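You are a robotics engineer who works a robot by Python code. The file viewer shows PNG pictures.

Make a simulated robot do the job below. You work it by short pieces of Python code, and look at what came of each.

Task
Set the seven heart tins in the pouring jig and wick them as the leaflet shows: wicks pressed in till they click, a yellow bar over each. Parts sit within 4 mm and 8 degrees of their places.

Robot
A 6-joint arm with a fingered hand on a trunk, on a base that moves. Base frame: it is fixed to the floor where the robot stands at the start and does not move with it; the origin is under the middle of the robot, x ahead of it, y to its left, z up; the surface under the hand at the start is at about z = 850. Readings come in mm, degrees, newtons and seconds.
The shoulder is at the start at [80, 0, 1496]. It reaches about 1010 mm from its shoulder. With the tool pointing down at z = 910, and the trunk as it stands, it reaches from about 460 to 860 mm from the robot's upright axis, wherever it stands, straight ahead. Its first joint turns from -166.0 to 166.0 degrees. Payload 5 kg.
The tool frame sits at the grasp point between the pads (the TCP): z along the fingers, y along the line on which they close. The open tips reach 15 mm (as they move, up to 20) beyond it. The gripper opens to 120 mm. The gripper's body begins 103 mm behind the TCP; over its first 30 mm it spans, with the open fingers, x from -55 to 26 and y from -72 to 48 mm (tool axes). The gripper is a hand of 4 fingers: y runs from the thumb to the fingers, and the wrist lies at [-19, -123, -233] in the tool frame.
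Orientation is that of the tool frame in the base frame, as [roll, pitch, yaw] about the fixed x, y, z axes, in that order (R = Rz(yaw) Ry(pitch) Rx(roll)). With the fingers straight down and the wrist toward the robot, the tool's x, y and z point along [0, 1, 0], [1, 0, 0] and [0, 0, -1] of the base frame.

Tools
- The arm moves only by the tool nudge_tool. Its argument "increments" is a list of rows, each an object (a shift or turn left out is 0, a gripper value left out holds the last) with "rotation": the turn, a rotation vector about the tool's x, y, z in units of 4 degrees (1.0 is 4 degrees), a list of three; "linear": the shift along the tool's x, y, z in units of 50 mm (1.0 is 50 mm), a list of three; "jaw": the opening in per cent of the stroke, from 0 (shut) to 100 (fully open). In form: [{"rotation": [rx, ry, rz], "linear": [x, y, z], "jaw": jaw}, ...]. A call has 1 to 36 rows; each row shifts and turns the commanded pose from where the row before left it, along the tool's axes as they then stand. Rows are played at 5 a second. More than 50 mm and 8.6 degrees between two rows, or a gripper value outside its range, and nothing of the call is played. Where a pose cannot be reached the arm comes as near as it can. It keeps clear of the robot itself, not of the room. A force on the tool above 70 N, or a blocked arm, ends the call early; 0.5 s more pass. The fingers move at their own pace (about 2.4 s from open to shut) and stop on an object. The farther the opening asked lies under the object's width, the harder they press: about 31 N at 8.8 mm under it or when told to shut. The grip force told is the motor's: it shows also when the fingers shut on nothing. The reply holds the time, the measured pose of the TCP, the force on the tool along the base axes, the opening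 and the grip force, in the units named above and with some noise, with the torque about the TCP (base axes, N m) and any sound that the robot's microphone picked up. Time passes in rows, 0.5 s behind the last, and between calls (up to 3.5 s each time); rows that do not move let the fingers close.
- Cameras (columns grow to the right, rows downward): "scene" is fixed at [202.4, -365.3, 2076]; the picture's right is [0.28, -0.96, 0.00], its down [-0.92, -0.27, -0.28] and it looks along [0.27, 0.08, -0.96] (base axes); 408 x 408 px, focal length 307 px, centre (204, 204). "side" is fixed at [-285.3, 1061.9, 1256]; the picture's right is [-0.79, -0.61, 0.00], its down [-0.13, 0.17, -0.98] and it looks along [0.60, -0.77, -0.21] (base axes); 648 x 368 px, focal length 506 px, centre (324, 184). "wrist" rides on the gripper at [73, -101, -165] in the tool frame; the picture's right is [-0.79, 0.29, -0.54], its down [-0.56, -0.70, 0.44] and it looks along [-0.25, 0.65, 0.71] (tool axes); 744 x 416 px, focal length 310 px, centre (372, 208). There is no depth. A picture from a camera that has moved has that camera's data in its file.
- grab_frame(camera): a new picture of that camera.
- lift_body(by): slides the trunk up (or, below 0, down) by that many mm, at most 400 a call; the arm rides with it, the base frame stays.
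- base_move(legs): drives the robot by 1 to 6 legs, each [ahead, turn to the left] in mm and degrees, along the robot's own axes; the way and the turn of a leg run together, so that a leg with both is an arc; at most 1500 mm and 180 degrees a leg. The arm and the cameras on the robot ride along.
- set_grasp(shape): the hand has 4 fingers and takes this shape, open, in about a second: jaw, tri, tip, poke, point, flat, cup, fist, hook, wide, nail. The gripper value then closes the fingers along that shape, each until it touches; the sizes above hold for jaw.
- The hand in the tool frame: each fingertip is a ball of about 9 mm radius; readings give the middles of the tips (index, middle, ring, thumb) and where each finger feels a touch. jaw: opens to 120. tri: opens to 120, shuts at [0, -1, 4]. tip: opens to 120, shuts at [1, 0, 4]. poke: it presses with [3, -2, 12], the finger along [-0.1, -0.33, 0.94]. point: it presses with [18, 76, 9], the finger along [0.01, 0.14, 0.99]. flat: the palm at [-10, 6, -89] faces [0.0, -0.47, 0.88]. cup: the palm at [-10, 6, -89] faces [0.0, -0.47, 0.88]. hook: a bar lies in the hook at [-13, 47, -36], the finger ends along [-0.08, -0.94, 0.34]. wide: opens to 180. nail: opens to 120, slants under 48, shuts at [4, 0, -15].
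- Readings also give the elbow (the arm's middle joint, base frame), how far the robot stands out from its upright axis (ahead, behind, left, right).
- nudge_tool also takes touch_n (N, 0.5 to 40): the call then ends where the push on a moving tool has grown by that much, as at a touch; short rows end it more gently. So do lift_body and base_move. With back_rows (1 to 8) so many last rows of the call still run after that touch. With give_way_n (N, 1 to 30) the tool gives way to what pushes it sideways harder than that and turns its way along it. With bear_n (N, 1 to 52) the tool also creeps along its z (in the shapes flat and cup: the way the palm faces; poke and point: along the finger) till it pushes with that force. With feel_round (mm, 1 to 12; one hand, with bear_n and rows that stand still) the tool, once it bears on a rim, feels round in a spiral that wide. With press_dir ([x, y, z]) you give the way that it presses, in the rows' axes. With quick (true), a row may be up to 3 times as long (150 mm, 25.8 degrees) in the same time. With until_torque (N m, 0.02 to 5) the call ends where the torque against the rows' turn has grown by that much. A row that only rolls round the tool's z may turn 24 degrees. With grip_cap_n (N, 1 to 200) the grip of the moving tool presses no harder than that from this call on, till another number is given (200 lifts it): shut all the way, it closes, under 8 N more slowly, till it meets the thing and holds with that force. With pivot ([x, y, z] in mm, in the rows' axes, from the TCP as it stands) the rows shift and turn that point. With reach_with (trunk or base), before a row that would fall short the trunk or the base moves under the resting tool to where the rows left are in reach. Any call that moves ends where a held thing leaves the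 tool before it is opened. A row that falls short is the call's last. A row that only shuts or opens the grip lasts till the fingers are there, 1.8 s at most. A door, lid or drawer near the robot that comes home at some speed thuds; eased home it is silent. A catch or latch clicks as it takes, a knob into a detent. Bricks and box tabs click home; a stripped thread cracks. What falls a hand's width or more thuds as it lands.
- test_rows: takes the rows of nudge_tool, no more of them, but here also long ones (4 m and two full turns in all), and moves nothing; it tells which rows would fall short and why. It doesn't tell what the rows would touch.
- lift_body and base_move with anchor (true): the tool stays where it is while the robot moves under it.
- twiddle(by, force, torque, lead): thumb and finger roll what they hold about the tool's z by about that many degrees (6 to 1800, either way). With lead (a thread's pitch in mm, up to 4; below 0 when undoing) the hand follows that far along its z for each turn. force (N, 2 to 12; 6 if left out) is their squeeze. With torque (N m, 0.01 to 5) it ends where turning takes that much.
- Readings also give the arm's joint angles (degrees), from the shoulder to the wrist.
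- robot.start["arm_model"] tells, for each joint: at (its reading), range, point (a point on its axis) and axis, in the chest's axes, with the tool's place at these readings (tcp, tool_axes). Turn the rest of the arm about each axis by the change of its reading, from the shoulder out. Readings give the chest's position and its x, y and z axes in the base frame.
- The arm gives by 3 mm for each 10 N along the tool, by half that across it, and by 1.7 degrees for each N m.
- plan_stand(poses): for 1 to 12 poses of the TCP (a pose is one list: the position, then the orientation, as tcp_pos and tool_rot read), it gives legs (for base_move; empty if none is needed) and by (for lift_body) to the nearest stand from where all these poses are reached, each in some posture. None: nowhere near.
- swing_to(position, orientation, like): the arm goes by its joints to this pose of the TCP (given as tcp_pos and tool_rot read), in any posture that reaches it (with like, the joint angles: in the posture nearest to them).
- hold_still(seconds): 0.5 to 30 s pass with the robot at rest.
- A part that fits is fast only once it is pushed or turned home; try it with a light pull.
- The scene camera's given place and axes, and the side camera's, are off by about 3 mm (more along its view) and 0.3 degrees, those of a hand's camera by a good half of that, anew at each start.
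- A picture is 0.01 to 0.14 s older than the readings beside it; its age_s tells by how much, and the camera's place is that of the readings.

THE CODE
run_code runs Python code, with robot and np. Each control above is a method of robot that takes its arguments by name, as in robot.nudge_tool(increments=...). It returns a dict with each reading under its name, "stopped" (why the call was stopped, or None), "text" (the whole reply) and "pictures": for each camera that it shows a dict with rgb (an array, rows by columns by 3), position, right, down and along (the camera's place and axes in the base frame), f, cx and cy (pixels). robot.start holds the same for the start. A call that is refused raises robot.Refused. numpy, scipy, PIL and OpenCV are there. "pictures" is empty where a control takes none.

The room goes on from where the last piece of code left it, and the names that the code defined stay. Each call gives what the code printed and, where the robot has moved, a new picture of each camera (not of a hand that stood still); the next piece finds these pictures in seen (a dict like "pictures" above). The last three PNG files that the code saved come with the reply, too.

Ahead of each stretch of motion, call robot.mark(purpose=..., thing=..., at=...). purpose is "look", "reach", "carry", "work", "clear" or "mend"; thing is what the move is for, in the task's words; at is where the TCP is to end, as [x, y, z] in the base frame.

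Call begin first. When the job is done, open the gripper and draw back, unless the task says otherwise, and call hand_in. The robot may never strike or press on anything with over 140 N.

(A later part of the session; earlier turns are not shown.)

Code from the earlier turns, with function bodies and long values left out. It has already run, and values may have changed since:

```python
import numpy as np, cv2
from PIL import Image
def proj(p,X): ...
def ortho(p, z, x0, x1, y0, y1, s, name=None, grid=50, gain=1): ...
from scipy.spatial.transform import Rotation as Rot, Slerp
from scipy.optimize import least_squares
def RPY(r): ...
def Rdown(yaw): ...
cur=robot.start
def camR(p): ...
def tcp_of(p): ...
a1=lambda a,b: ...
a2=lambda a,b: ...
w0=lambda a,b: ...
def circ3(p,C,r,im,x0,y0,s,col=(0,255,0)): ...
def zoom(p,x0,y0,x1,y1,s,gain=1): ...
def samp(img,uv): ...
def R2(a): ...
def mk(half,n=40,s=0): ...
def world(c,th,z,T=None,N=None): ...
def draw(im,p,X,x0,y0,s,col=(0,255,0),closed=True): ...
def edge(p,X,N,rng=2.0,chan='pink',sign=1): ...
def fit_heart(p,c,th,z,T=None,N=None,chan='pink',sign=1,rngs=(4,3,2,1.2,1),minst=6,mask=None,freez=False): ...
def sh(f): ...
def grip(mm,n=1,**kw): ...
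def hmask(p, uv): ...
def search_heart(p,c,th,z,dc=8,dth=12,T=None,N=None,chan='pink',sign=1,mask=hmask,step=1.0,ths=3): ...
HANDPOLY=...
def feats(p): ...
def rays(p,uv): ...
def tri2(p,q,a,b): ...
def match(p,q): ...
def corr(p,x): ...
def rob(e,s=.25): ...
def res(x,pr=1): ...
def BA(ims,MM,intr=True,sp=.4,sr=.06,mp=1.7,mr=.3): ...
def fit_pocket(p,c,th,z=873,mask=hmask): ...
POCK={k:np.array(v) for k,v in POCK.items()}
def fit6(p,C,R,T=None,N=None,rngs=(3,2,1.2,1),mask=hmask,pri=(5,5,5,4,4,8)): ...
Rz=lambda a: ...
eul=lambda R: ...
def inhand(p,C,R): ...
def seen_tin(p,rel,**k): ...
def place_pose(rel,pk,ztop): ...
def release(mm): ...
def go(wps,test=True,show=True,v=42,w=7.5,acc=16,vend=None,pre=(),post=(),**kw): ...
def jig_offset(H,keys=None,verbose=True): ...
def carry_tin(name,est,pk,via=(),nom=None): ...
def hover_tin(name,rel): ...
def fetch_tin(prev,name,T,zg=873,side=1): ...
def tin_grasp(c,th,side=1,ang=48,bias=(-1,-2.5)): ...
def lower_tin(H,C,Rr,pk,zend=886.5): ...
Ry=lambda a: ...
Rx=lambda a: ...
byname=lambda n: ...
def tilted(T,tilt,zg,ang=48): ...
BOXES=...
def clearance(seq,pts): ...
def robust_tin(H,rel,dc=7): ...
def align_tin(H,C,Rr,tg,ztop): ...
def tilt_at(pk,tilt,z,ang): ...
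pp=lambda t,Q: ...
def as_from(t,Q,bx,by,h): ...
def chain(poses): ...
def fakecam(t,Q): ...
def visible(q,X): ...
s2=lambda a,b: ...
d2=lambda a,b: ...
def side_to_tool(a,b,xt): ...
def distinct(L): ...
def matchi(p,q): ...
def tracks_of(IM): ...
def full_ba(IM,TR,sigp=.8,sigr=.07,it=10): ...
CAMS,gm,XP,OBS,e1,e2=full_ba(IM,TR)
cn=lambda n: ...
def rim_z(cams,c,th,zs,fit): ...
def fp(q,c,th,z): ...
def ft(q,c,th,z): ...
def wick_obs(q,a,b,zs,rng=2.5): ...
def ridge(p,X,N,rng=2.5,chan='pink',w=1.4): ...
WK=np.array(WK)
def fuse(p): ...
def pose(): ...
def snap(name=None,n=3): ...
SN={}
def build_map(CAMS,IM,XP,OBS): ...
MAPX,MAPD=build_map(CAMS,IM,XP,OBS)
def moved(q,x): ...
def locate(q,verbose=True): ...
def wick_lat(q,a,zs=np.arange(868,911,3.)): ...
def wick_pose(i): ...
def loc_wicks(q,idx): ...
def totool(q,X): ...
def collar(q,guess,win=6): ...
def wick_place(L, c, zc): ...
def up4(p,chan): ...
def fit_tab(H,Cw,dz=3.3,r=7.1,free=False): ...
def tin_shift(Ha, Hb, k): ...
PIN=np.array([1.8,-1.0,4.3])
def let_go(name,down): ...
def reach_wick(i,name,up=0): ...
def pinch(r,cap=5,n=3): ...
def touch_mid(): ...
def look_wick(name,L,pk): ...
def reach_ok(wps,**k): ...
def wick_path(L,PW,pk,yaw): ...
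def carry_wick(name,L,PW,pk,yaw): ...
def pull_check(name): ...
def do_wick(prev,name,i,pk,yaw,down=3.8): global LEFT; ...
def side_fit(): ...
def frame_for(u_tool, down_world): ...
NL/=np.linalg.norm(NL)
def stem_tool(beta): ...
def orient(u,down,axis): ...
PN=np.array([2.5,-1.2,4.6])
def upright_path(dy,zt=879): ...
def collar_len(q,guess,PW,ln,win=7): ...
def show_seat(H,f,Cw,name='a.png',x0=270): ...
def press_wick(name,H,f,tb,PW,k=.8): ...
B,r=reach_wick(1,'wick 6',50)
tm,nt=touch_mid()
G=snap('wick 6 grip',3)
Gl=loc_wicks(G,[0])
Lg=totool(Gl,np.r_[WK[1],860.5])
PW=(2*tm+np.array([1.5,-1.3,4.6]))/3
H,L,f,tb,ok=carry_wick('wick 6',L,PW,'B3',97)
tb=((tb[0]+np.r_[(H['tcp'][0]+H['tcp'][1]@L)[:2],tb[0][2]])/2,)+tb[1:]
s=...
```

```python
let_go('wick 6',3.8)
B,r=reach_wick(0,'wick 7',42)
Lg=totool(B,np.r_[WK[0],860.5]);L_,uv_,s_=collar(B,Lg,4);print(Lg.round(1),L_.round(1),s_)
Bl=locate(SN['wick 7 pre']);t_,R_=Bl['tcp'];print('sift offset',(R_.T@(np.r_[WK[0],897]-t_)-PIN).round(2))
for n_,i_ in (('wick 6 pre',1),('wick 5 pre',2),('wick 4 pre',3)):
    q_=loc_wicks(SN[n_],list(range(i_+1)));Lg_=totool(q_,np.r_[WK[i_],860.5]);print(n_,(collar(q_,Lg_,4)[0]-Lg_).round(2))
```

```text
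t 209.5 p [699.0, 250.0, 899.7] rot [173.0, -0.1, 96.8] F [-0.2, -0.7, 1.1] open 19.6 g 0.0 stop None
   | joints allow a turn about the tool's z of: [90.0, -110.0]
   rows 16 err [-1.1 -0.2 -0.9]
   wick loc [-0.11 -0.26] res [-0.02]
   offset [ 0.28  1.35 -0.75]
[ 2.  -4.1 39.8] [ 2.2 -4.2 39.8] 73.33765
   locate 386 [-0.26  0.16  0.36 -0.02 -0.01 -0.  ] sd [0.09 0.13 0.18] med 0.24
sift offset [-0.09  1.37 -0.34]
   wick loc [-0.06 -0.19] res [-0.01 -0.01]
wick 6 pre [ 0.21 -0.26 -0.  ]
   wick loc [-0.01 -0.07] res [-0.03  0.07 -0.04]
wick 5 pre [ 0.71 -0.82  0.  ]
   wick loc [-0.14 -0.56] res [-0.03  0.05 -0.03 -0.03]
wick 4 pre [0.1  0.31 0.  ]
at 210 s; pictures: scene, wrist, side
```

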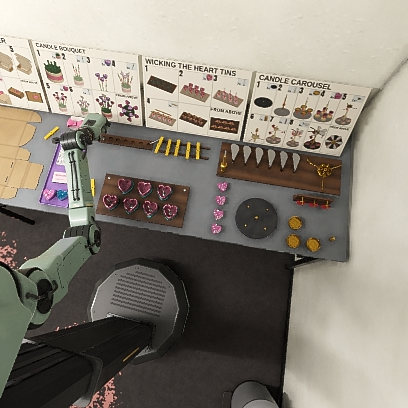

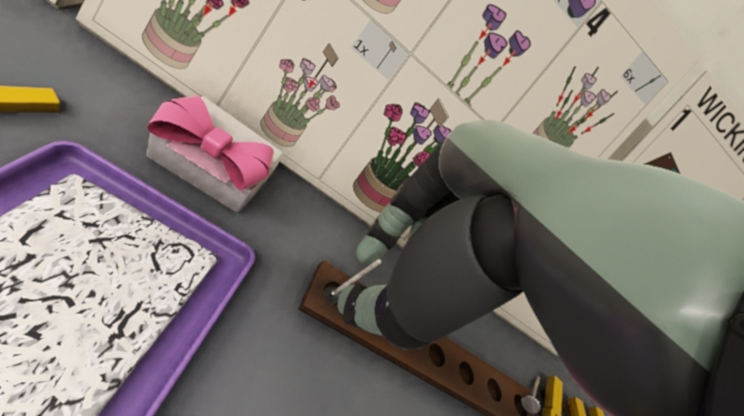

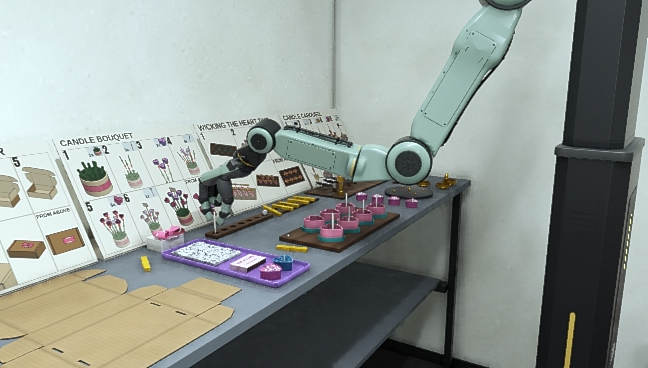

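```python
r=np.array([0.15,1.2,0])
pinch(r-[1.1,0,0]);tm,nt=touch_mid();print(tm,nt)
G=snap('wick 7 grip',3);Gl=locate(G);Lg=totool(Gl,np.r_[WK[0],860.5]);L,uv,s=collar(G,Lg,4);print('   collar',Lg.round(1),L.round(1),round(s),'touch',tm)
PW=(2*tm+np.array([1.5,-1.3,4.6]))/3
if nt==2 and 0.9<tm[0]<3.5 and s>25:
    LEFT=[]
    H,L,f,tb,ok=carry_wick('wick 7',L,PW,'B2',97);show_seat(H,f,tb[0]+[0,0,3]);print(ok,touch_mid())
```

```text
t 211.5 p [700.2, 250.0, 900.8] rot [173.0, -0.1, 96.8] F [0.3, 1.1, 0.4] open 0.1 g 4.6 stop None
   | mean force: [0.12, 0.24, 0.33]
   | touch: [[1.2, -0.4, 4.2], -, -, [2.3, -2.4, 3.6]]
   | joints allow a turn about the tool's z of: [90.0, -110.0]
[[3.0, 6.3, 5.1], [-11.1, -4.6, -63.6], [-33.1, -8.1, -73.2], [-0.6, -9.6, 2.6]]
[ 1.75 -1.4   3.9 ] 2
   locate 383 [-0.14 -0.27 -0.1  -0.   -0.01 -0.06] sd [0.09 0.13 0.17] med 0.26
   collar [ 2.4 -5.3 40.2] [ 2.8 -4.9 40.2] 72 touch [ 1.75 -1.4   3.9 ]
t 215.0 p [520.3, -9.4, 921.3] rot [174.3, 2.2, 97.2] F [0.1, 0.3, 0.2] open 0.1 g 4.6 stop None
   | touch: [[1.9, 0.4, 4.8], -, -, [1.7, -3.0, 3.5]]
   | joints allow a turn about the tool's z of: [90.0, -80.0]
   rows 16 err [-0.9 -0.1  0.7]
   tin c [519.8   -6.12] th 5.86 z 893.0 n 52 rms 0.21 | collar [ 2.9 -5.1 40.2] 74 [-0.8 -1.3] tab [ -0.7  -2.6 877.4] 27 0.26
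True (array([ 1.8 , -1.3 ,  4.15]), 2)
at 215 s; pictures: scene, wrist, side, a.png
```

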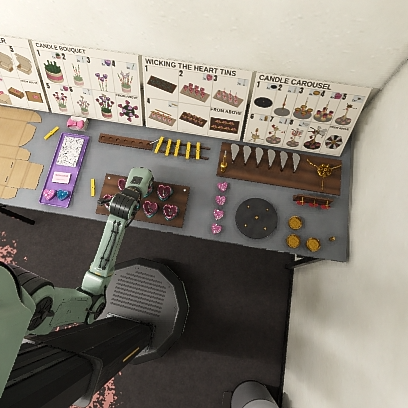

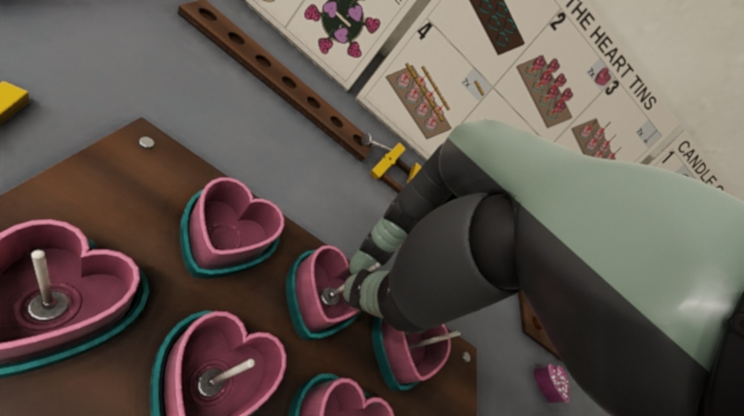

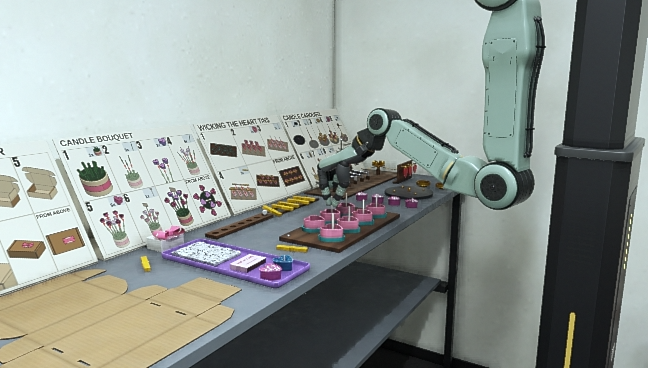

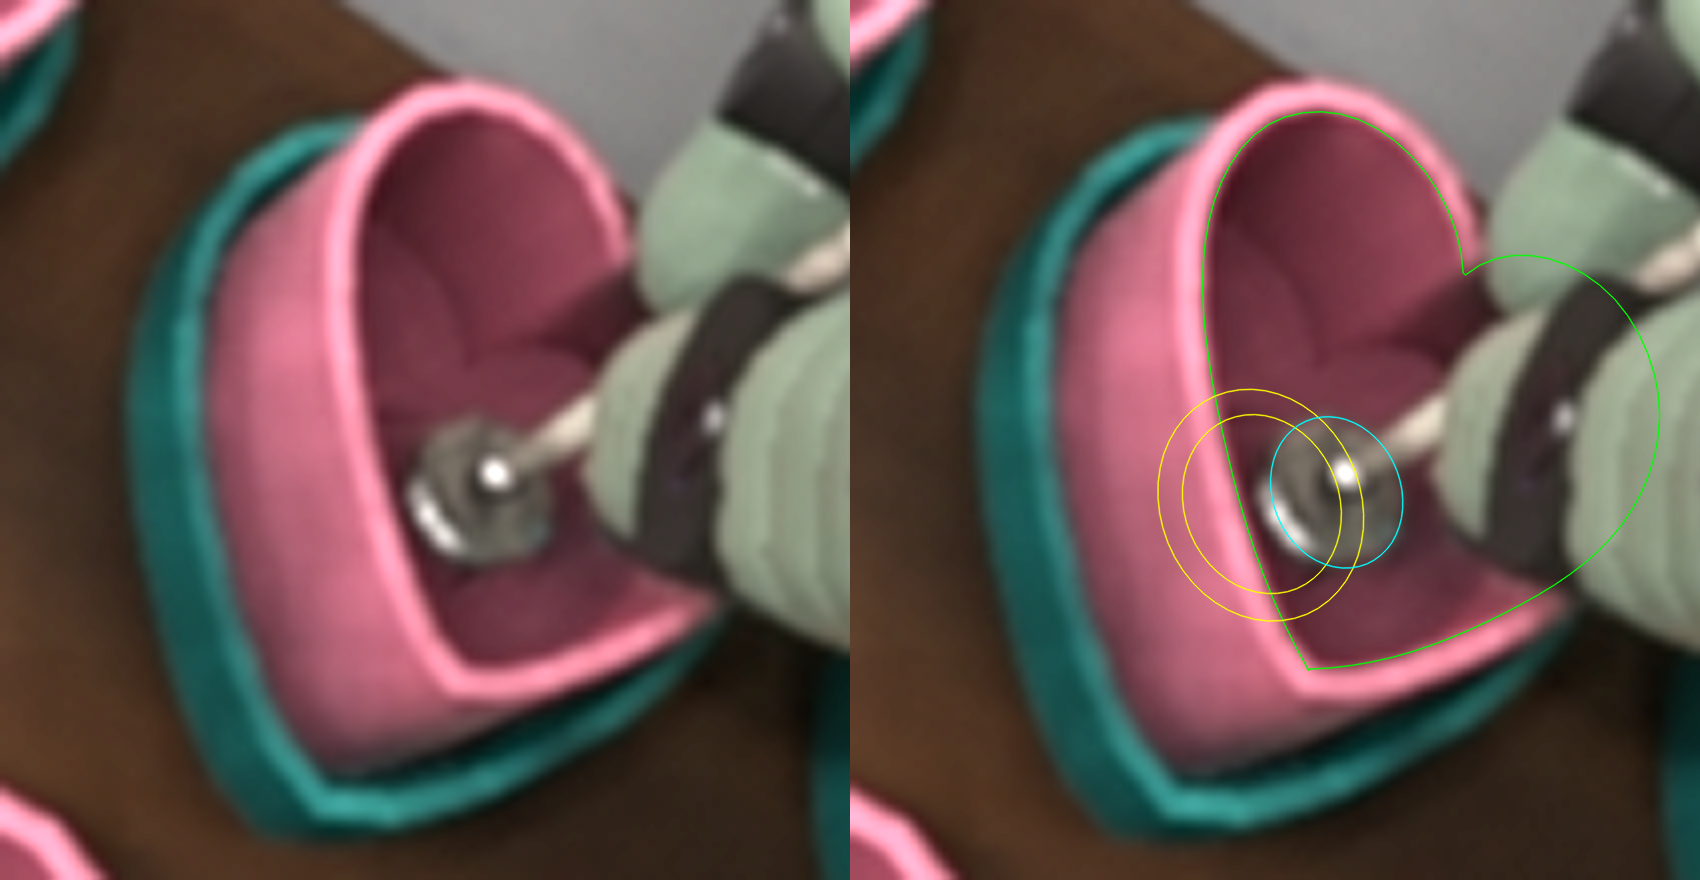

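```python
tb=((tb[0]+np.r_[(H['tcp'][0]+H['tcp'][1]@L)[:2],tb[0][2]])/2,)+tb[1:]
if press_wick('wick 7',H,f,tb,PW): s=pull_check('wick 7')
```

```text
lean [-0.1 -1. ]
t 216.6 p [522.5, -8.5, 909.9] rot [174.5, 1.3, 97.2] F [-1.6, -0.5, 1.5] open 0.1 g 4.6 stop stopped in row 5: the force on the tool changed by as much as was asked; the commanded pose now lies on the row's line, as far along as the tool got
   | touch: [[1.9, 0.2, 5.3], -, -, [2.1, -2.9, 3.7]]
   | joints allow a turn about the tool's z of: [100.0, -80.0]
   | heard: snap
   | stopped in row 5: the force on the tool changed by as much as was asked; the commanded pose now lies on the row's line, as far along as the tool got
   rows 5 err [ 0.9 -0.9  2.9]
   pull: tin, pocket shift [[-0.25, 0.25, 0.98], [-1.25, 2.0, 0.97]]
at 217 s; pictures: scene, wrist, side, b.png
```

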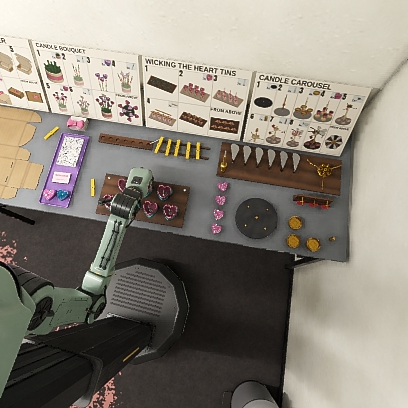

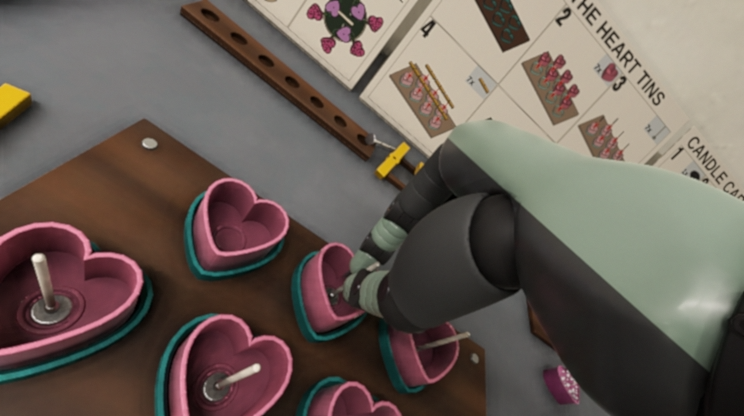

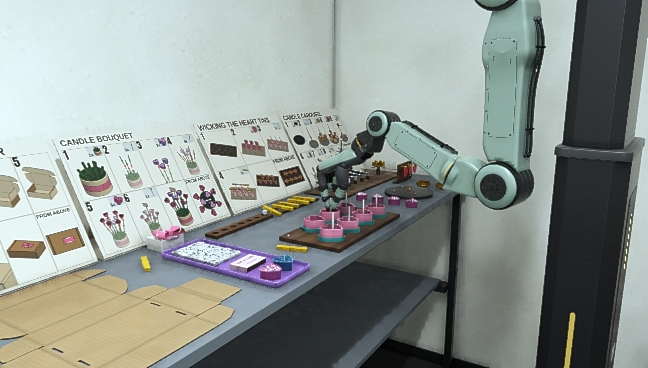

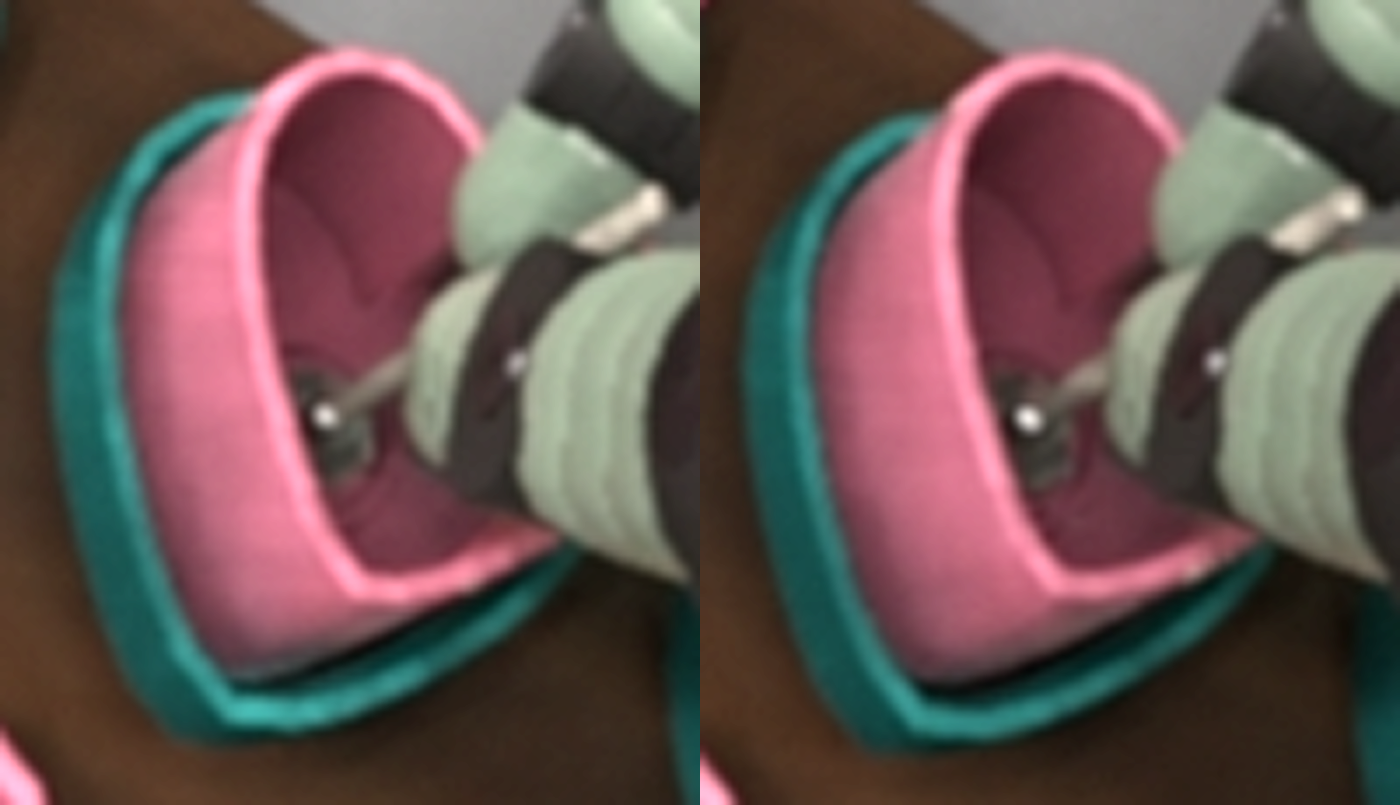

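```python
LQ={}
for n_,q_ in SN.items():
    uv=proj(q_,np.array([745,28,860.]))
    if 10<uv[0]<734 and 10<uv[1]<406 and (np.array([745,28,860.])-q_['position'])@q_['along']>0 and cv2.pointPolygonTest(np.array(HANDPOLY,np.float32),(float(uv[0]),float(uv[1])),False)<0:
        print(n_,uv.round(0),np.round(q_['position']),round(np.linalg.norm(q_['position']-[745,28,860])))
        LQ[n_]=locate(q_)
```

```text
w1 pre [370. 282.] [ 614.  110. 1065.] 256
   locate 32 [ 0.26  0.96 -0.37  0.06 -0.03 -0.02] sd [0.18 0.18 0.15] med 0.4
w1 grip [370. 282.] [ 614.  110. 1065.] 257
   locate 27 [ 1.35 -0.08 -0.95  0.02 -0.04 -0.03] sd [0.19 0.2  0.17] med 0.58
w1 up [339. 297.] [ 615.  109. 1115.] 297
   locate 121 [-0.1   0.21 -0.14  0.04  0.01 -0.02] sd [0.16 0.2  0.18] med 0.35
w2 hover [322.  60.] [ 335.  -77. 1070.] 472
   locate 57 [-0.12 -0.2   0.8  -0.03 -0.05 -0.02] sd [0.5  0.43 0.39] med 0.08
w2 down [317.  73.] [ 328.  -87. 1063.] 478
   locate 61 [-0.04 -0.19  0.59 -0.04 -0.04 -0.  ] sd [0.24 0.36 0.32] med 0.08
w2 pull [315.  74.] [ 327.  -88. 1066.] 480
   locate 69 [ 1.43  0.5   0.03 -0.05 -0.03  0.08] sd [0.21 0.36 0.31] med 0.11
wick 5 pre [485. 363.] [ 581.  241. 1051.] 330
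   locate 322 [ 0.15 -0.06  0.96  0.01 -0.02 -0.02] sd [0.12 0.17 0.18] med 0.22
wick 5 grip [485. 363.] [ 581.  241. 1051.] 330
   locate 319 [ 0.29 -0.08  0.99  0.02 -0.02 -0.02] sd [0.12 0.17 0.18] med 0.24
wick 5 hover [549. 385.] [ 306.   39. 1068.] 486
   locate 209 [ 0.65 -0.68 -0.81 -0.05  0.01 -0.01] sd [0.19 0.3  0.31] med 0.12
w5 look [516. 344.] [ 335.   28. 1105.] 478
   locate 346 [ 0.13 -0.12 -0.12  0.01  0.04 -0.05] sd [0.23 0.3  0.31] med 0.13
wick 6 pre [509. 381.] [ 575.  275. 1053.] 356
   locate 372 [ 0.51 -0.26  0.07  0.06  0.02 -0.04] sd [0.09 0.14 0.17] med 0.22
wick 6 grip [507. 381.] [ 576.  273. 1053.] 355
   locate 371 [ 0.53 -0.03 -0.29  0.06  0.03 -0.04] sd [0.1  0.14 0.17] med 0.23
wick 6 hover [318. 111.] [ 403.  -29. 1071.] 406
   locate: only 7
wick 6 down [324. 104.] [ 401.  -29. 1059.] 402
   locate 28 [ 0.08 -0.32 -0.28  0.01 -0.01  0.01] sd [0.27 0.24 0.29] med 0.13
wick 6 pull [321. 107.] [ 400.  -30. 1064.] 405
   locate 19 [ 0.22 -0.13 -0.38 -0.06 -0.03  0.09] sd [0.18 0.26 0.31] med 0.18
wick 7 pre [534. 393.] [ 572.  307. 1052.] 380
   locate 386 [-0.26  0.16  0.36 -0.02 -0.01 -0.  ] sd [0.09 0.13 0.18] med 0.24
wick 7 grip [533. 395.] [ 573.  307. 1052.] 380
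   locate 383 [-0.14 -0.27 -0.1  -0.   -0.01 -0.06] sd [0.09 0.13 0.17] med 0.26
wick 7 hover [377. 146.] [ 396.   54. 1072.] 409
   locate 17 [ 0.3  -0.68 -0.32 -0.01  0.   -0.03] sd [0.47 0.32 0.33] med 0.23
wick 7 down [382. 142.] [ 398.   53. 1063.] 403
   locate 25 [-0.7  -0.13  0.22  0.01 -0.04  0.  ] sd [0.25 0.21 0.3 ] med 0.25
wick 7 pull [381. 144.] [ 398.   54. 1068.] 405
   locate 25 [ 0.9  -0.23 -0.28 -0.03 -0.03  0.03] sd [0.29 0.3  0.29] med 0.22
at 217 s; pictures: none, as the robot has not moved
```

```python
def around(q,X,hw,hh,s,gain=1.3,lines=()):
    u,v=proj(q,np.array(X,float));x0=int(np.clip(u-hw,0,744-2*hw));y0=int(np.clip(v-hh,0,q['rgb'].shape[0]-2*hh))
    im=zoom(q,x0,y0,x0+2*hw,y0+2*hh,s,gain)
    for l in lines: draw(im,q,np.array(l[0],float),x0,y0,s,l[1],len(l[0])>2)
    cv2.putText(im,f"{q.get('name')} {x0},{y0} x{s}",(4,16),0,.55,(0,255,255),1)
    return im
FW=np.array([[725.6,43.1,868],[771,9,852.5]])
nn=['w1 up','wick 5 pre','wick 6 pre','wick 6 down','wick 7 down','w5 look']
ims=[around(LQ[n_],[748,26,860],32,32,9) for n_ in nn]
Image.fromarray(np.vstack([np.hstack(ims[:3]),np.hstack(ims[3:])])).save('a.png')
ims=[around(LQ[n_],[748,26,860],32,32,9,lines=[(FW,(0,255,0))]) for n_ in nn]
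Image.fromarray(np.vstack([np.hstack(ims[:3]),np.hstack(ims[3:])])).save('b.png')
```

```text
at 217 s; pictures: a.png, b.png
```

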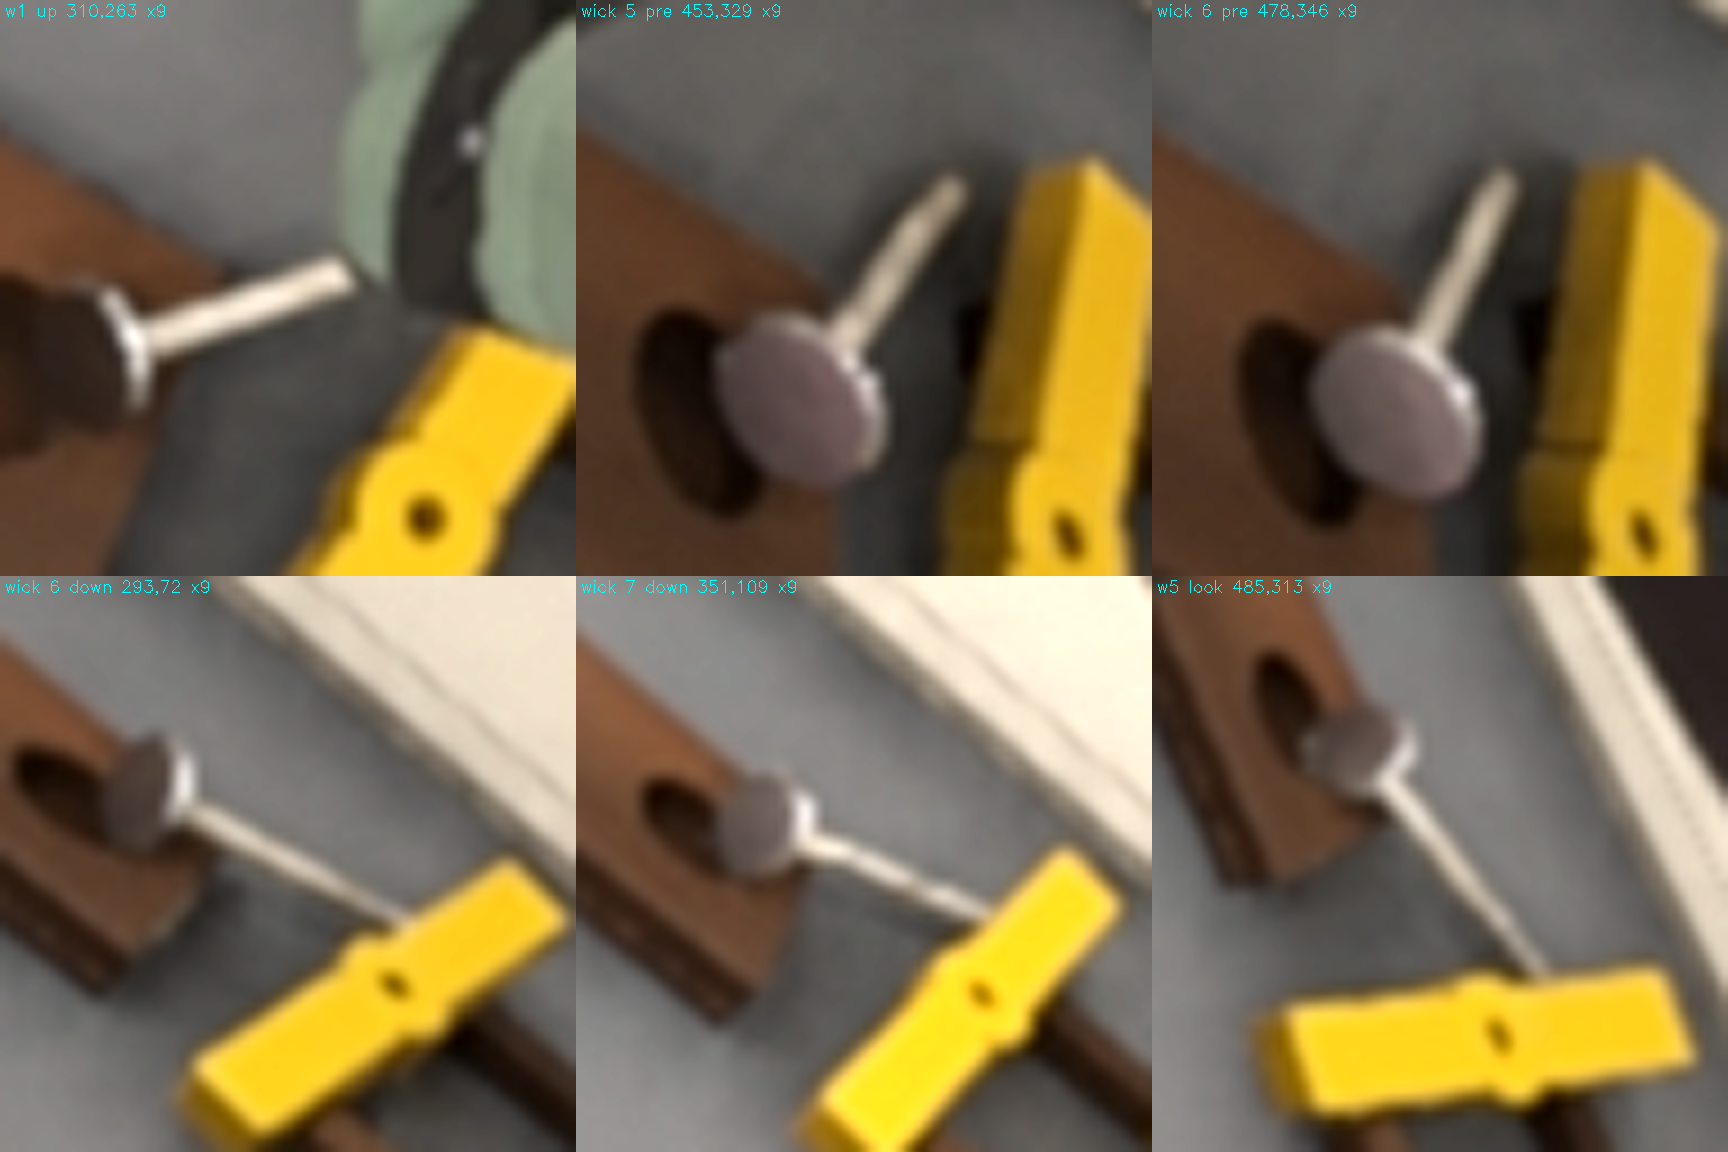

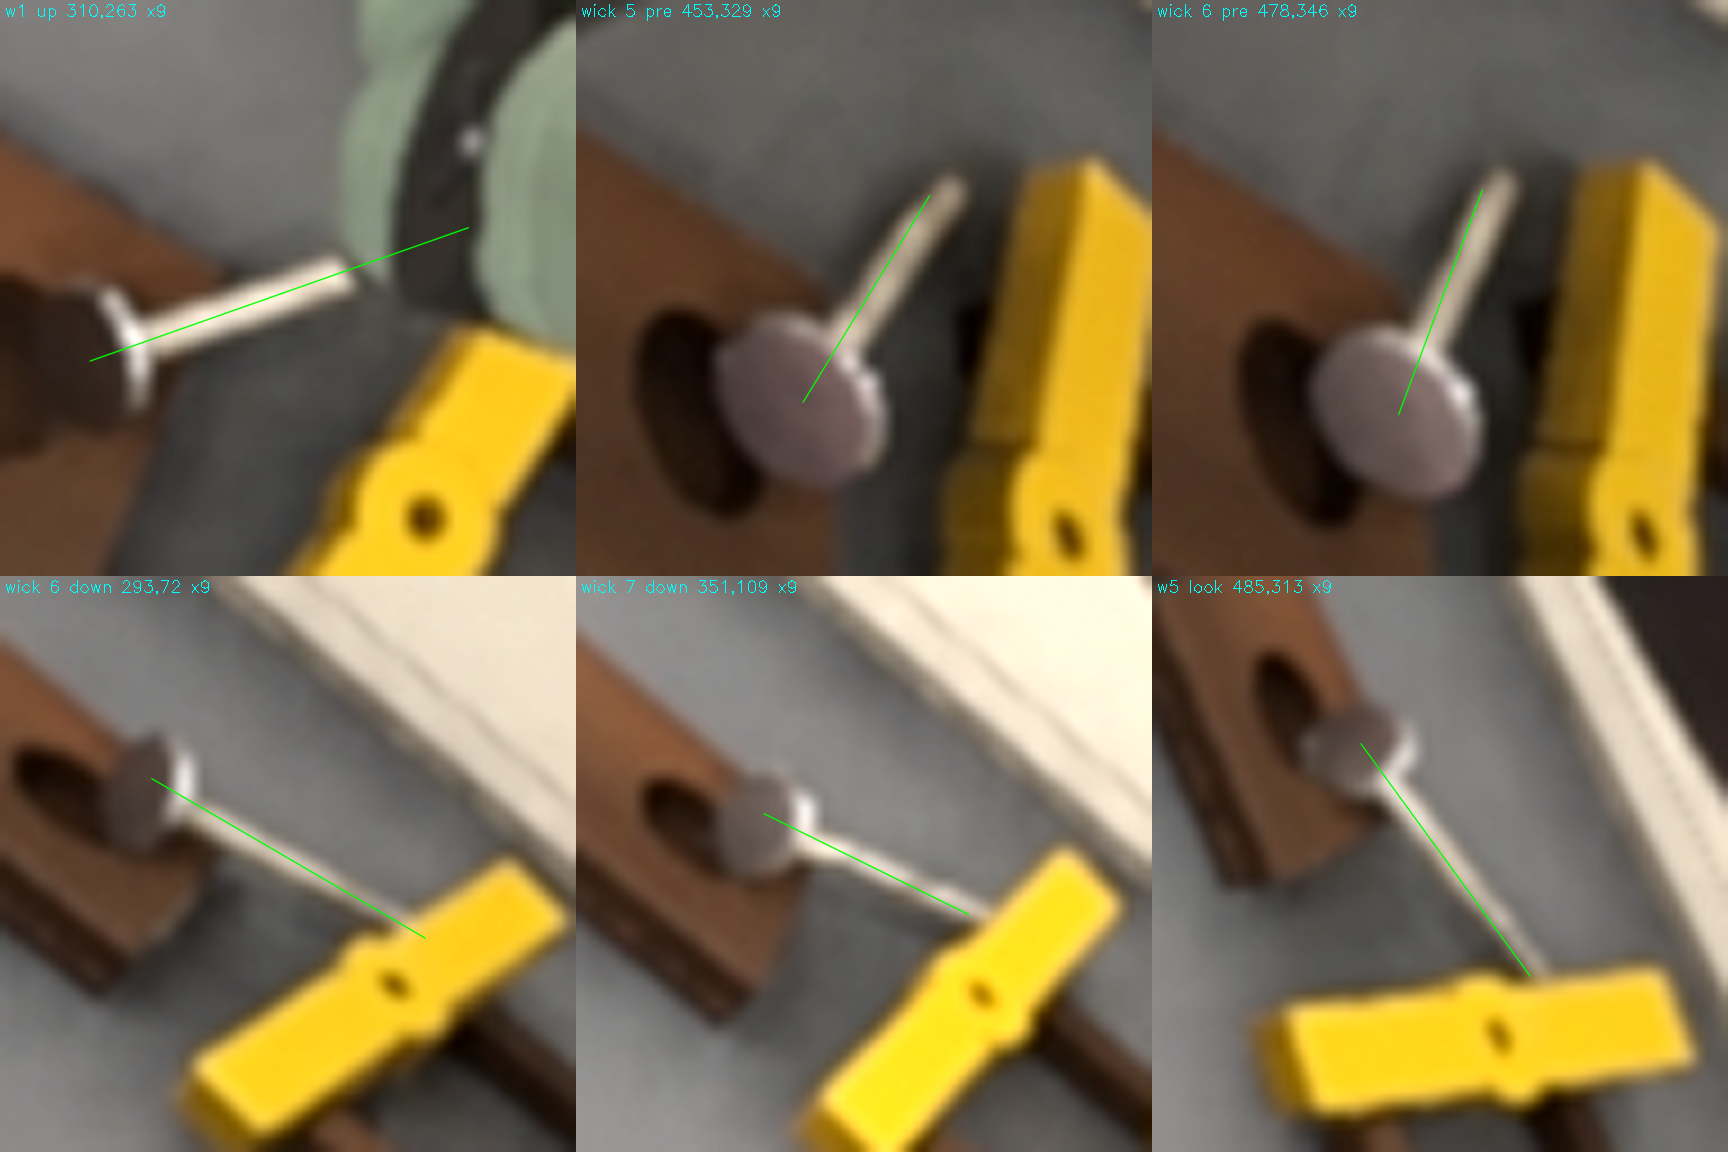

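```python
ORG={'w1 up':(310,263),'wick 5 pre':(453,329),'wick 6 pre':(478,346),'wick 6 down':(293,72),'wick 7 down':(351,109),'w5 look':(485,313)}
def px(n_,X,Y):
    k=nn.index(n_);return ORG[n_][0]+(X-576*(k%3))/9,ORG[n_][1]+(Y-576*(k//3))/9
def triN(obs):
    s=least_squares(lambda X:np.concatenate([proj(q,X)-uv for q,uv in obs]),np.array([700,0,860.]));return s.x,np.abs(s.fun).max()
def T_(d): 
    X,e=triN([(LQ[n_],np.array(px(n_,*v))) for n_,v in d.items()]);return X.round(1),round(e,2)
print('tab',T_({'w1 up':(88,362),'wick 5 pre':(795,403),'wick 6 pre':(1392,415),'wick 6 down':(137,793),'wick 7 down':(757,828),'w5 look':(1352,748)}))
print('bar1 hole',T_({'w1 up':(426,517),'wick 5 pre':(1070,537),'wick 6 pre':(1645,537),'wick 6 down':(396,985),'wick 7 down':(981,995),'w5 look':(1499,1036)}))
print('bar1 far left',T_({'wick 5 pre':(1091,160),'wick 6 pre':(1647,163),'wick 6 down':(510,858),'wick 7 down':(1066,846),'w5 look':(1659,967)}))
print('bar1 far right',T_({'wick 6 pre':(1720,240),'wick 6 down':(570,917),'wick 7 down':(1122,906),'w5 look':(1696,1060)}))
print('bar1 near left',T_({'wick 6 down':(193,1070),'wick 7 down':(817,1107),'w5 look':(1284,1014)}))
print('bar1 near right',T_({'wick 6 down':(262,1137),'w5 look':(1318,1114)}))
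print('holder far corner',T_({'w1 up':(226,271),'wick 5 pre':(828,297),'wick 6 pre':(1408,300),'wick 6 down':(220,852),'wick 7 down':(812,873),'w5 look':(1388,818)}))
print('holder near corner',T_({'wick 6 down':(133,955),'wick 7 down':(755,996),'w5 look':(1270,878)}))
print('bar1 far left bottom',T_({'wick 5 pre':(1030,172),'wick 6 pre':(1583,170)}))
A=np.array([725.,43,867]);Bp=np.array([772,8,852.5])
for it in range(3):
    ob=[]
    for n_ in nn+['wick 7 pre','wick 6 grip','wick 5 grip','wick 6 pull','wick 7 pull']:
        q=LQ[n_];ss=np.arange(16,52,2.) if n_!='w1 up' else np.arange(12,36,2.)
        if 'pre' in n_ or 'grip' in n_: ss=np.arange(26,56,2.)
        d=(Bp-A)/np.linalg.norm(Bp-A);X=A+ss[:,None]*d;N=np.cross(X-q['position'],d);N/=np.linalg.norm(N,axis=1)[:,None]
        o,st,uv=ridge(q,X,N,2.5,'lum',3.0);ob+=[(q,u) for u in uv[st>12]]
    tabobs=[(LQ[n_],np.array(px(n_,*v))) for n_,v in {'w1 up':(88,362),'wick 5 pre':(795,403),'wick 6 pre':(1392,415),'wick 6 down':(137,793),'wick 7 down':(757,828),'w5 look':(1352,748)}.items()]
    tipobs=[(LQ['wick 5 pre'],np.array(px('wick 5 pre',955,185))),(LQ['wick 6 pre'],np.array(px('wick 6 pre',1505,180)))]
    def res(x):
        r=[]
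        for q,u in ob:
            a,b=proj(q,x[:3]),proj(q,x[3:]);t=(b-a)/np.linalg.norm(b-a);r.append((t[0]*(u-a)[1]-t[1]*(u-a)[0])*.4)
        return np.r_[r,np.concatenate([proj(q,x[:3])-u for q,u in tabobs]),np.concatenate([proj(q,x[3:])-u for q,u in tipobs]),np.linalg.norm(x[:3]-x[3:])-60]
    s=least_squares(res,np.r_[A,Bp],loss='soft_l1',f_scale=.3);A,Bp=s.x[:3],s.x[3:]
print(A.round(2),Bp.round(2),np.linalg.norm(A-Bp),len(ob),np.abs(s.fun).max(),np.median(np.abs(s.fun)))
```

```text
tab (array([725.9,  42.8, 866.3]), np.float64(1.26))
bar1 hole (array([734.2,   4.3, 865.8]), np.float64(0.59))
bar1 far left (array([771.7,   6.5, 871.3]), np.float64(0.38))
bar1 far right (array([769.6,  -5.3, 871.7]), np.float64(0.39))
bar1 near left (array([695.8,  13.7, 859.6]), np.float64(0.6))
bar1 near right (array([693.3,   2.1, 861. ]), np.float64(0.55))
holder far corner (array([743.9,  32.6, 858.8]), np.float64(2.39))
holder near corner (array([704.7,  29. , 859.8]), np.float64(0.43))
bar1 far left bottom (array([772.1,   7. , 864. ]), np.float64(0.03))
[725.86  42.8  866.72] [772.72   7.38 854.36] 60.02516102159797 176 1.3872128899314475 0.09507540697658534
at 217 s; pictures: none, as the robot has not moved
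```

```python
print([q['name'] for q in CAMS])
for q in CAMS:
    X=np.array([735,0,860.]);uv=proj(q,X)
    if 10<uv[0]<734 and 10<uv[1]<406 and (X-q['position'])@q['along']>0 and cv2.pointPolygonTest(np.array(HANDPOLY,np.float32),(float(uv[0]),float(uv[1])),False)<0:
        print(q['name'],uv.round(0),np.round(q['position']),round(np.linalg.norm(q['position']-X)))
ims=[ortho(LQ[n_],859,680,790,-70,70,5,grid=20,gain=1.5) for n_ in ('w1 up','wick 6 down','wick 6 pre','w1 pre')]
Image.fromarray(np.vstack([np.hstack(ims[:2]),np.hstack(ims[2:])])).save('a.png')
```

```text
['W0', 'A1', 'A2', 't1 pre', 't1 hover', 't2 pre', 't2 hover', 't2 down', 't3 pre', 'heart tin 3 hover', 'down', 'heart tin 4 pre', 'heart tin 4 hover', 'down', 'heart tin 5 pre', 'heart tin 5 hover', 'down', 't6 pre', 'heart tin 6 hover', 't6 hover2', 't6 down3', 'mid0', 't7 above', 't7 pre', 't7 mid', 't7 hover', 't7 hover2', 't7 down', 'jig0']
t1 pre [537. 376.] [ 501.  168. 1039.] 339
t2 pre [499. 383.] [ 507.   32. 1036.] 289
heart tin 5 pre [335. 106.] [ 529. -125. 1039.] 300
heart tin 5 hover [519. 328.] [ 393.   43. 1075.] 406
heart tin 6 hover [282.  33.] [ 511.  144. 1048.] 326
t6 hover2 [251.  42.] [ 527.  134. 1048.] 311
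t6 down3 [253.  33.] [ 528.  135. 1033.] 302
t7 hover [70. 17.] [ 548.   46. 1082.] 294
jig0 [342. 169.] [ 455.    9. 1140.] 396
at 217 s; pictures: a.png
```

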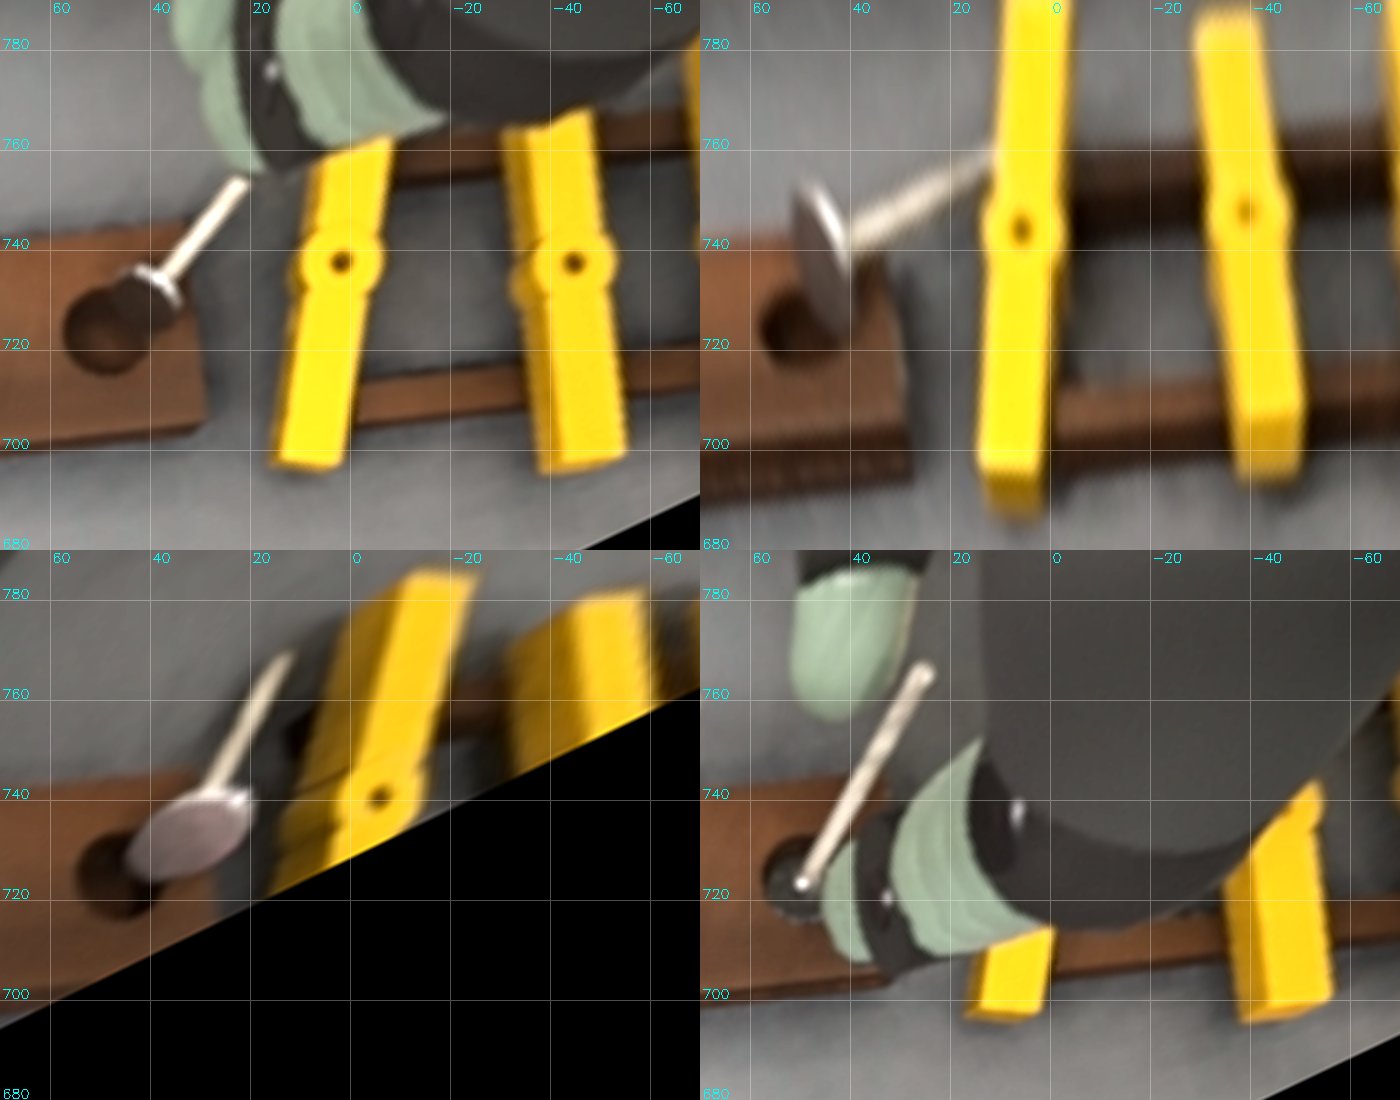

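```python
print(BOXES)
def frame(nl,yaw,lean=0,roll=0):
    # pinch line nl (tool) laid level along the y axis of Rdown(yaw); lean>0: hand leans to the tool's +x side; roll about x
    nl=np.array(nl,float)/np.linalg.norm(nl);z=np.array([0,0,1.]);z=z-nl*(z@nl);z/=np.linalg.norm(z);A_=np.array([np.cross(nl,z),nl,z]).T
    return Rdown(yaw)@Rx(roll)@Ry(-lean)@A_.T
print((frame([0,1,0],90,30)@[0,0,-100]).round(1))
def chain_test(ps,start=None):
    p,R=pose();rows=[]
    for q,Q in ps:
        rows.append({'linear':(R.T@(q-p)/50).tolist(),'rotation':(np.degrees(Rot.from_matrix(R.T@Q).as_rotvec())/4).tolist()});p,R=q,Q
    return robot.test_rows(increments=rows)['text']
FA,FB=A.copy(),Bp.copy();FU=(FB-FA)/np.linalg.norm(FB-FA);print(np.degrees(np.arctan2(FU[1],FU[0])),np.degrees(np.arcsin(FU[2])))
NT=[3.5,30,2.3];PTB=np.array([1.75,-1.3,3.95])
PD=np.array([727.1,41.8,869.4])
p,R=pose()
for ln in (0,-12):
  for y2 in (10,25):
    Q1=frame(NT,142.9,ln);Qm=frame(NT,80,ln);Q2=frame(NT,y2,ln);Q3=frame(NL,y2,-42);Q4=frame(NL,75,48);Q34=frame(NL,45,0)
    d2=np.array([np.cos(np.radians(y2)),np.sin(np.radians(y2)),0]);P2=np.r_[WK[5],869.5]+3*d2;P3=np.r_[WK[5],862.5]-41*d2
    ps=[(p+[0,0,40],R),(PD+[0,0,40]-Q1@PTB,Q1),(PD-Q1@PTB,Q1),(PD+[0,20,15]-Qm@PTB,Qm),(P2-Q2@PTB,Q2),(P3-Q3@PN,Q3),(np.array([600,75,950.]),Q34),(np.r_[POCK['B1'],945]-Q4@PN,Q4),(np.r_[POCK['B1'],909]-Q4@PN,Q4)]
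    print(ln,y2,chain_test(ps))
m=(MAPX[:,0]>770)&(MAPX[:,2]>870)&(np.abs(MAPX[:,1])<300)&(MAPX[:,0]<1000)
co=least_squares(lambda c:MAPX[m,0]-(c[0]+c[1]*MAPX[m,1]+c[2]*(MAPX[m,2]-851)),[800,0,.3],loss='cauchy').x;print('leaflet plane',co,m.sum(),MAPX[m,2].max())
```

```text
[((-60, -80, -160), (29, 52, -80)), ((-47, -20, -90), (-20, 52, -35)), ((-25, 10, -90), (25, 68, -25)), ((-23, 15, -25), (23, 60, 14)), ((-16, -66, -100), (16, -15, 12)), ((50, -125, -190), (95, -80, -140)), ((-64, -170, -280), (26, -50, -150))]
[ 0.  50.  86.6]
-37.08915508558282 -11.88176522973169
0 10 every row is in reach
fingertips at the last pose, as now bent (base frame): [[519.0, 71.0, 910.0], [510.0, 119.0, 966.0], [501.0, 113.0, 987.0], [502.0, 76.0, 910.0]]
0 25 every row is in reach
fingertips at the last pose, as now bent (base frame): [[519.0, 71.0, 910.0], [510.0, 119.0, 966.0], [501.0, 113.0, 987.0], [502.0, 76.0, 910.0]]
-12 10 every row is in reach
fingertips at the last pose, as now bent (base frame): [[519.0, 71.0, 910.0], [509.0, 119.0, 966.0], [501.0, 113.0, 987.0], [502.0, 76.0, 910.0]]
-12 25 every row is in reach
fingertips at the last pose, as now bent (base frame): [[519.0, 71.0, 910.0], [509.0, 119.0, 966.0], [501.0, 113.0, 987.0], [502.0, 76.0, 910.0]]
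leaflet plane [811.84701245  -0.11397708   0.58161455] 3707 1109.2219775299575
at 217 s; pictures: scene, wrist, side
```

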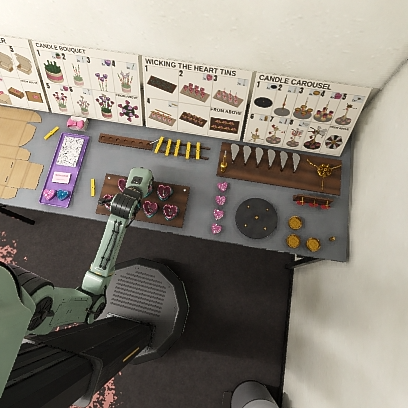

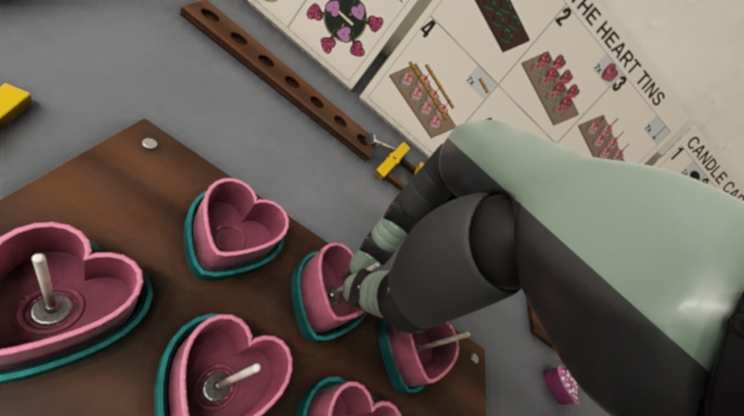

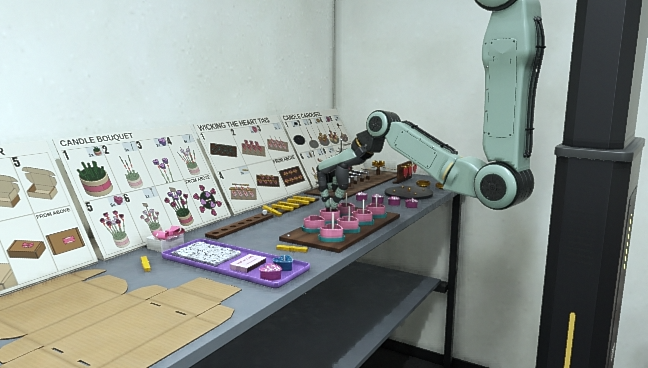

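```python
let_go('wick 7',3.3)
print(cur['fingertips'],cur['opening'])
Q1=frame(NT,142.9,-8);p,R=pose();t1=PD-Q1@PTB
robot.mark(purpose='mend',thing='fallen wick',at=t1.tolist())
go([(p+[0,0,42],R,14),(t1+[-10,0,62],Q1,30,25),(t1+[0,0,17],Q1,0,25)],v=42,vend=7)
W1=snap('fw hover',4);W1l=locate(W1);print(cur['fingertips'])
def circ(c,nrm,r,n=40):
    e1=np.cross(nrm,[0,0,1.]) if abs(nrm[2])<.95 else np.array([1.,0,0]);e1=e1-nrm*(e1@nrm);e1/=np.linalg.norm(e1);e2=np.cross(nrm,e1);a=np.linspace(0,2*np.pi,n,endpoint=False)
    return c+r*(np.cos(a)[:,None]*e1+np.sin(a)[:,None]*e2)
Image.fromarray(np.hstack([around(W1l,FA,45,45,9),around(W1l,FA,45,45,9,lines=[([FA,FB],(0,255,0)),(circ(FA,FU,7),(0,255,255)),(circ(np.r_[WK[6],861],np.array([0,0,1.]),8.5),(255,0,255))])])).save('a.png')
```

```text
[[0.6, 18.4, 5.4], [-11.2, -4.5, -56.2], [-32.4, -8.6, -66.4], [-0.1, -18.8, 3.9]] 19.1
t 222.1 p [731.0, 41.2, 890.3] rot [176.2, -8.2, 136.2] F [-0.7, 0.1, -0.7] open 24.5 g 0.1 stop None
   | joints allow a turn about the tool's z of: [140.0, -30.0]
   rows 12 err [ 0.9 -0.1  0.9]
   locate 273 [ 0.12 -0.15 -0.66 -0.02  0.01 -0.  ] sd [0.24 0.18 0.19] med 0.21
[[1.3, 20.4, 5.0], [-11.0, -5.0, -54.8], [-33.0, -8.2, -64.8], [-0.2, -23.0, 3.2]]
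at 222 s; pictures: scene, wrist, side, a.png
```

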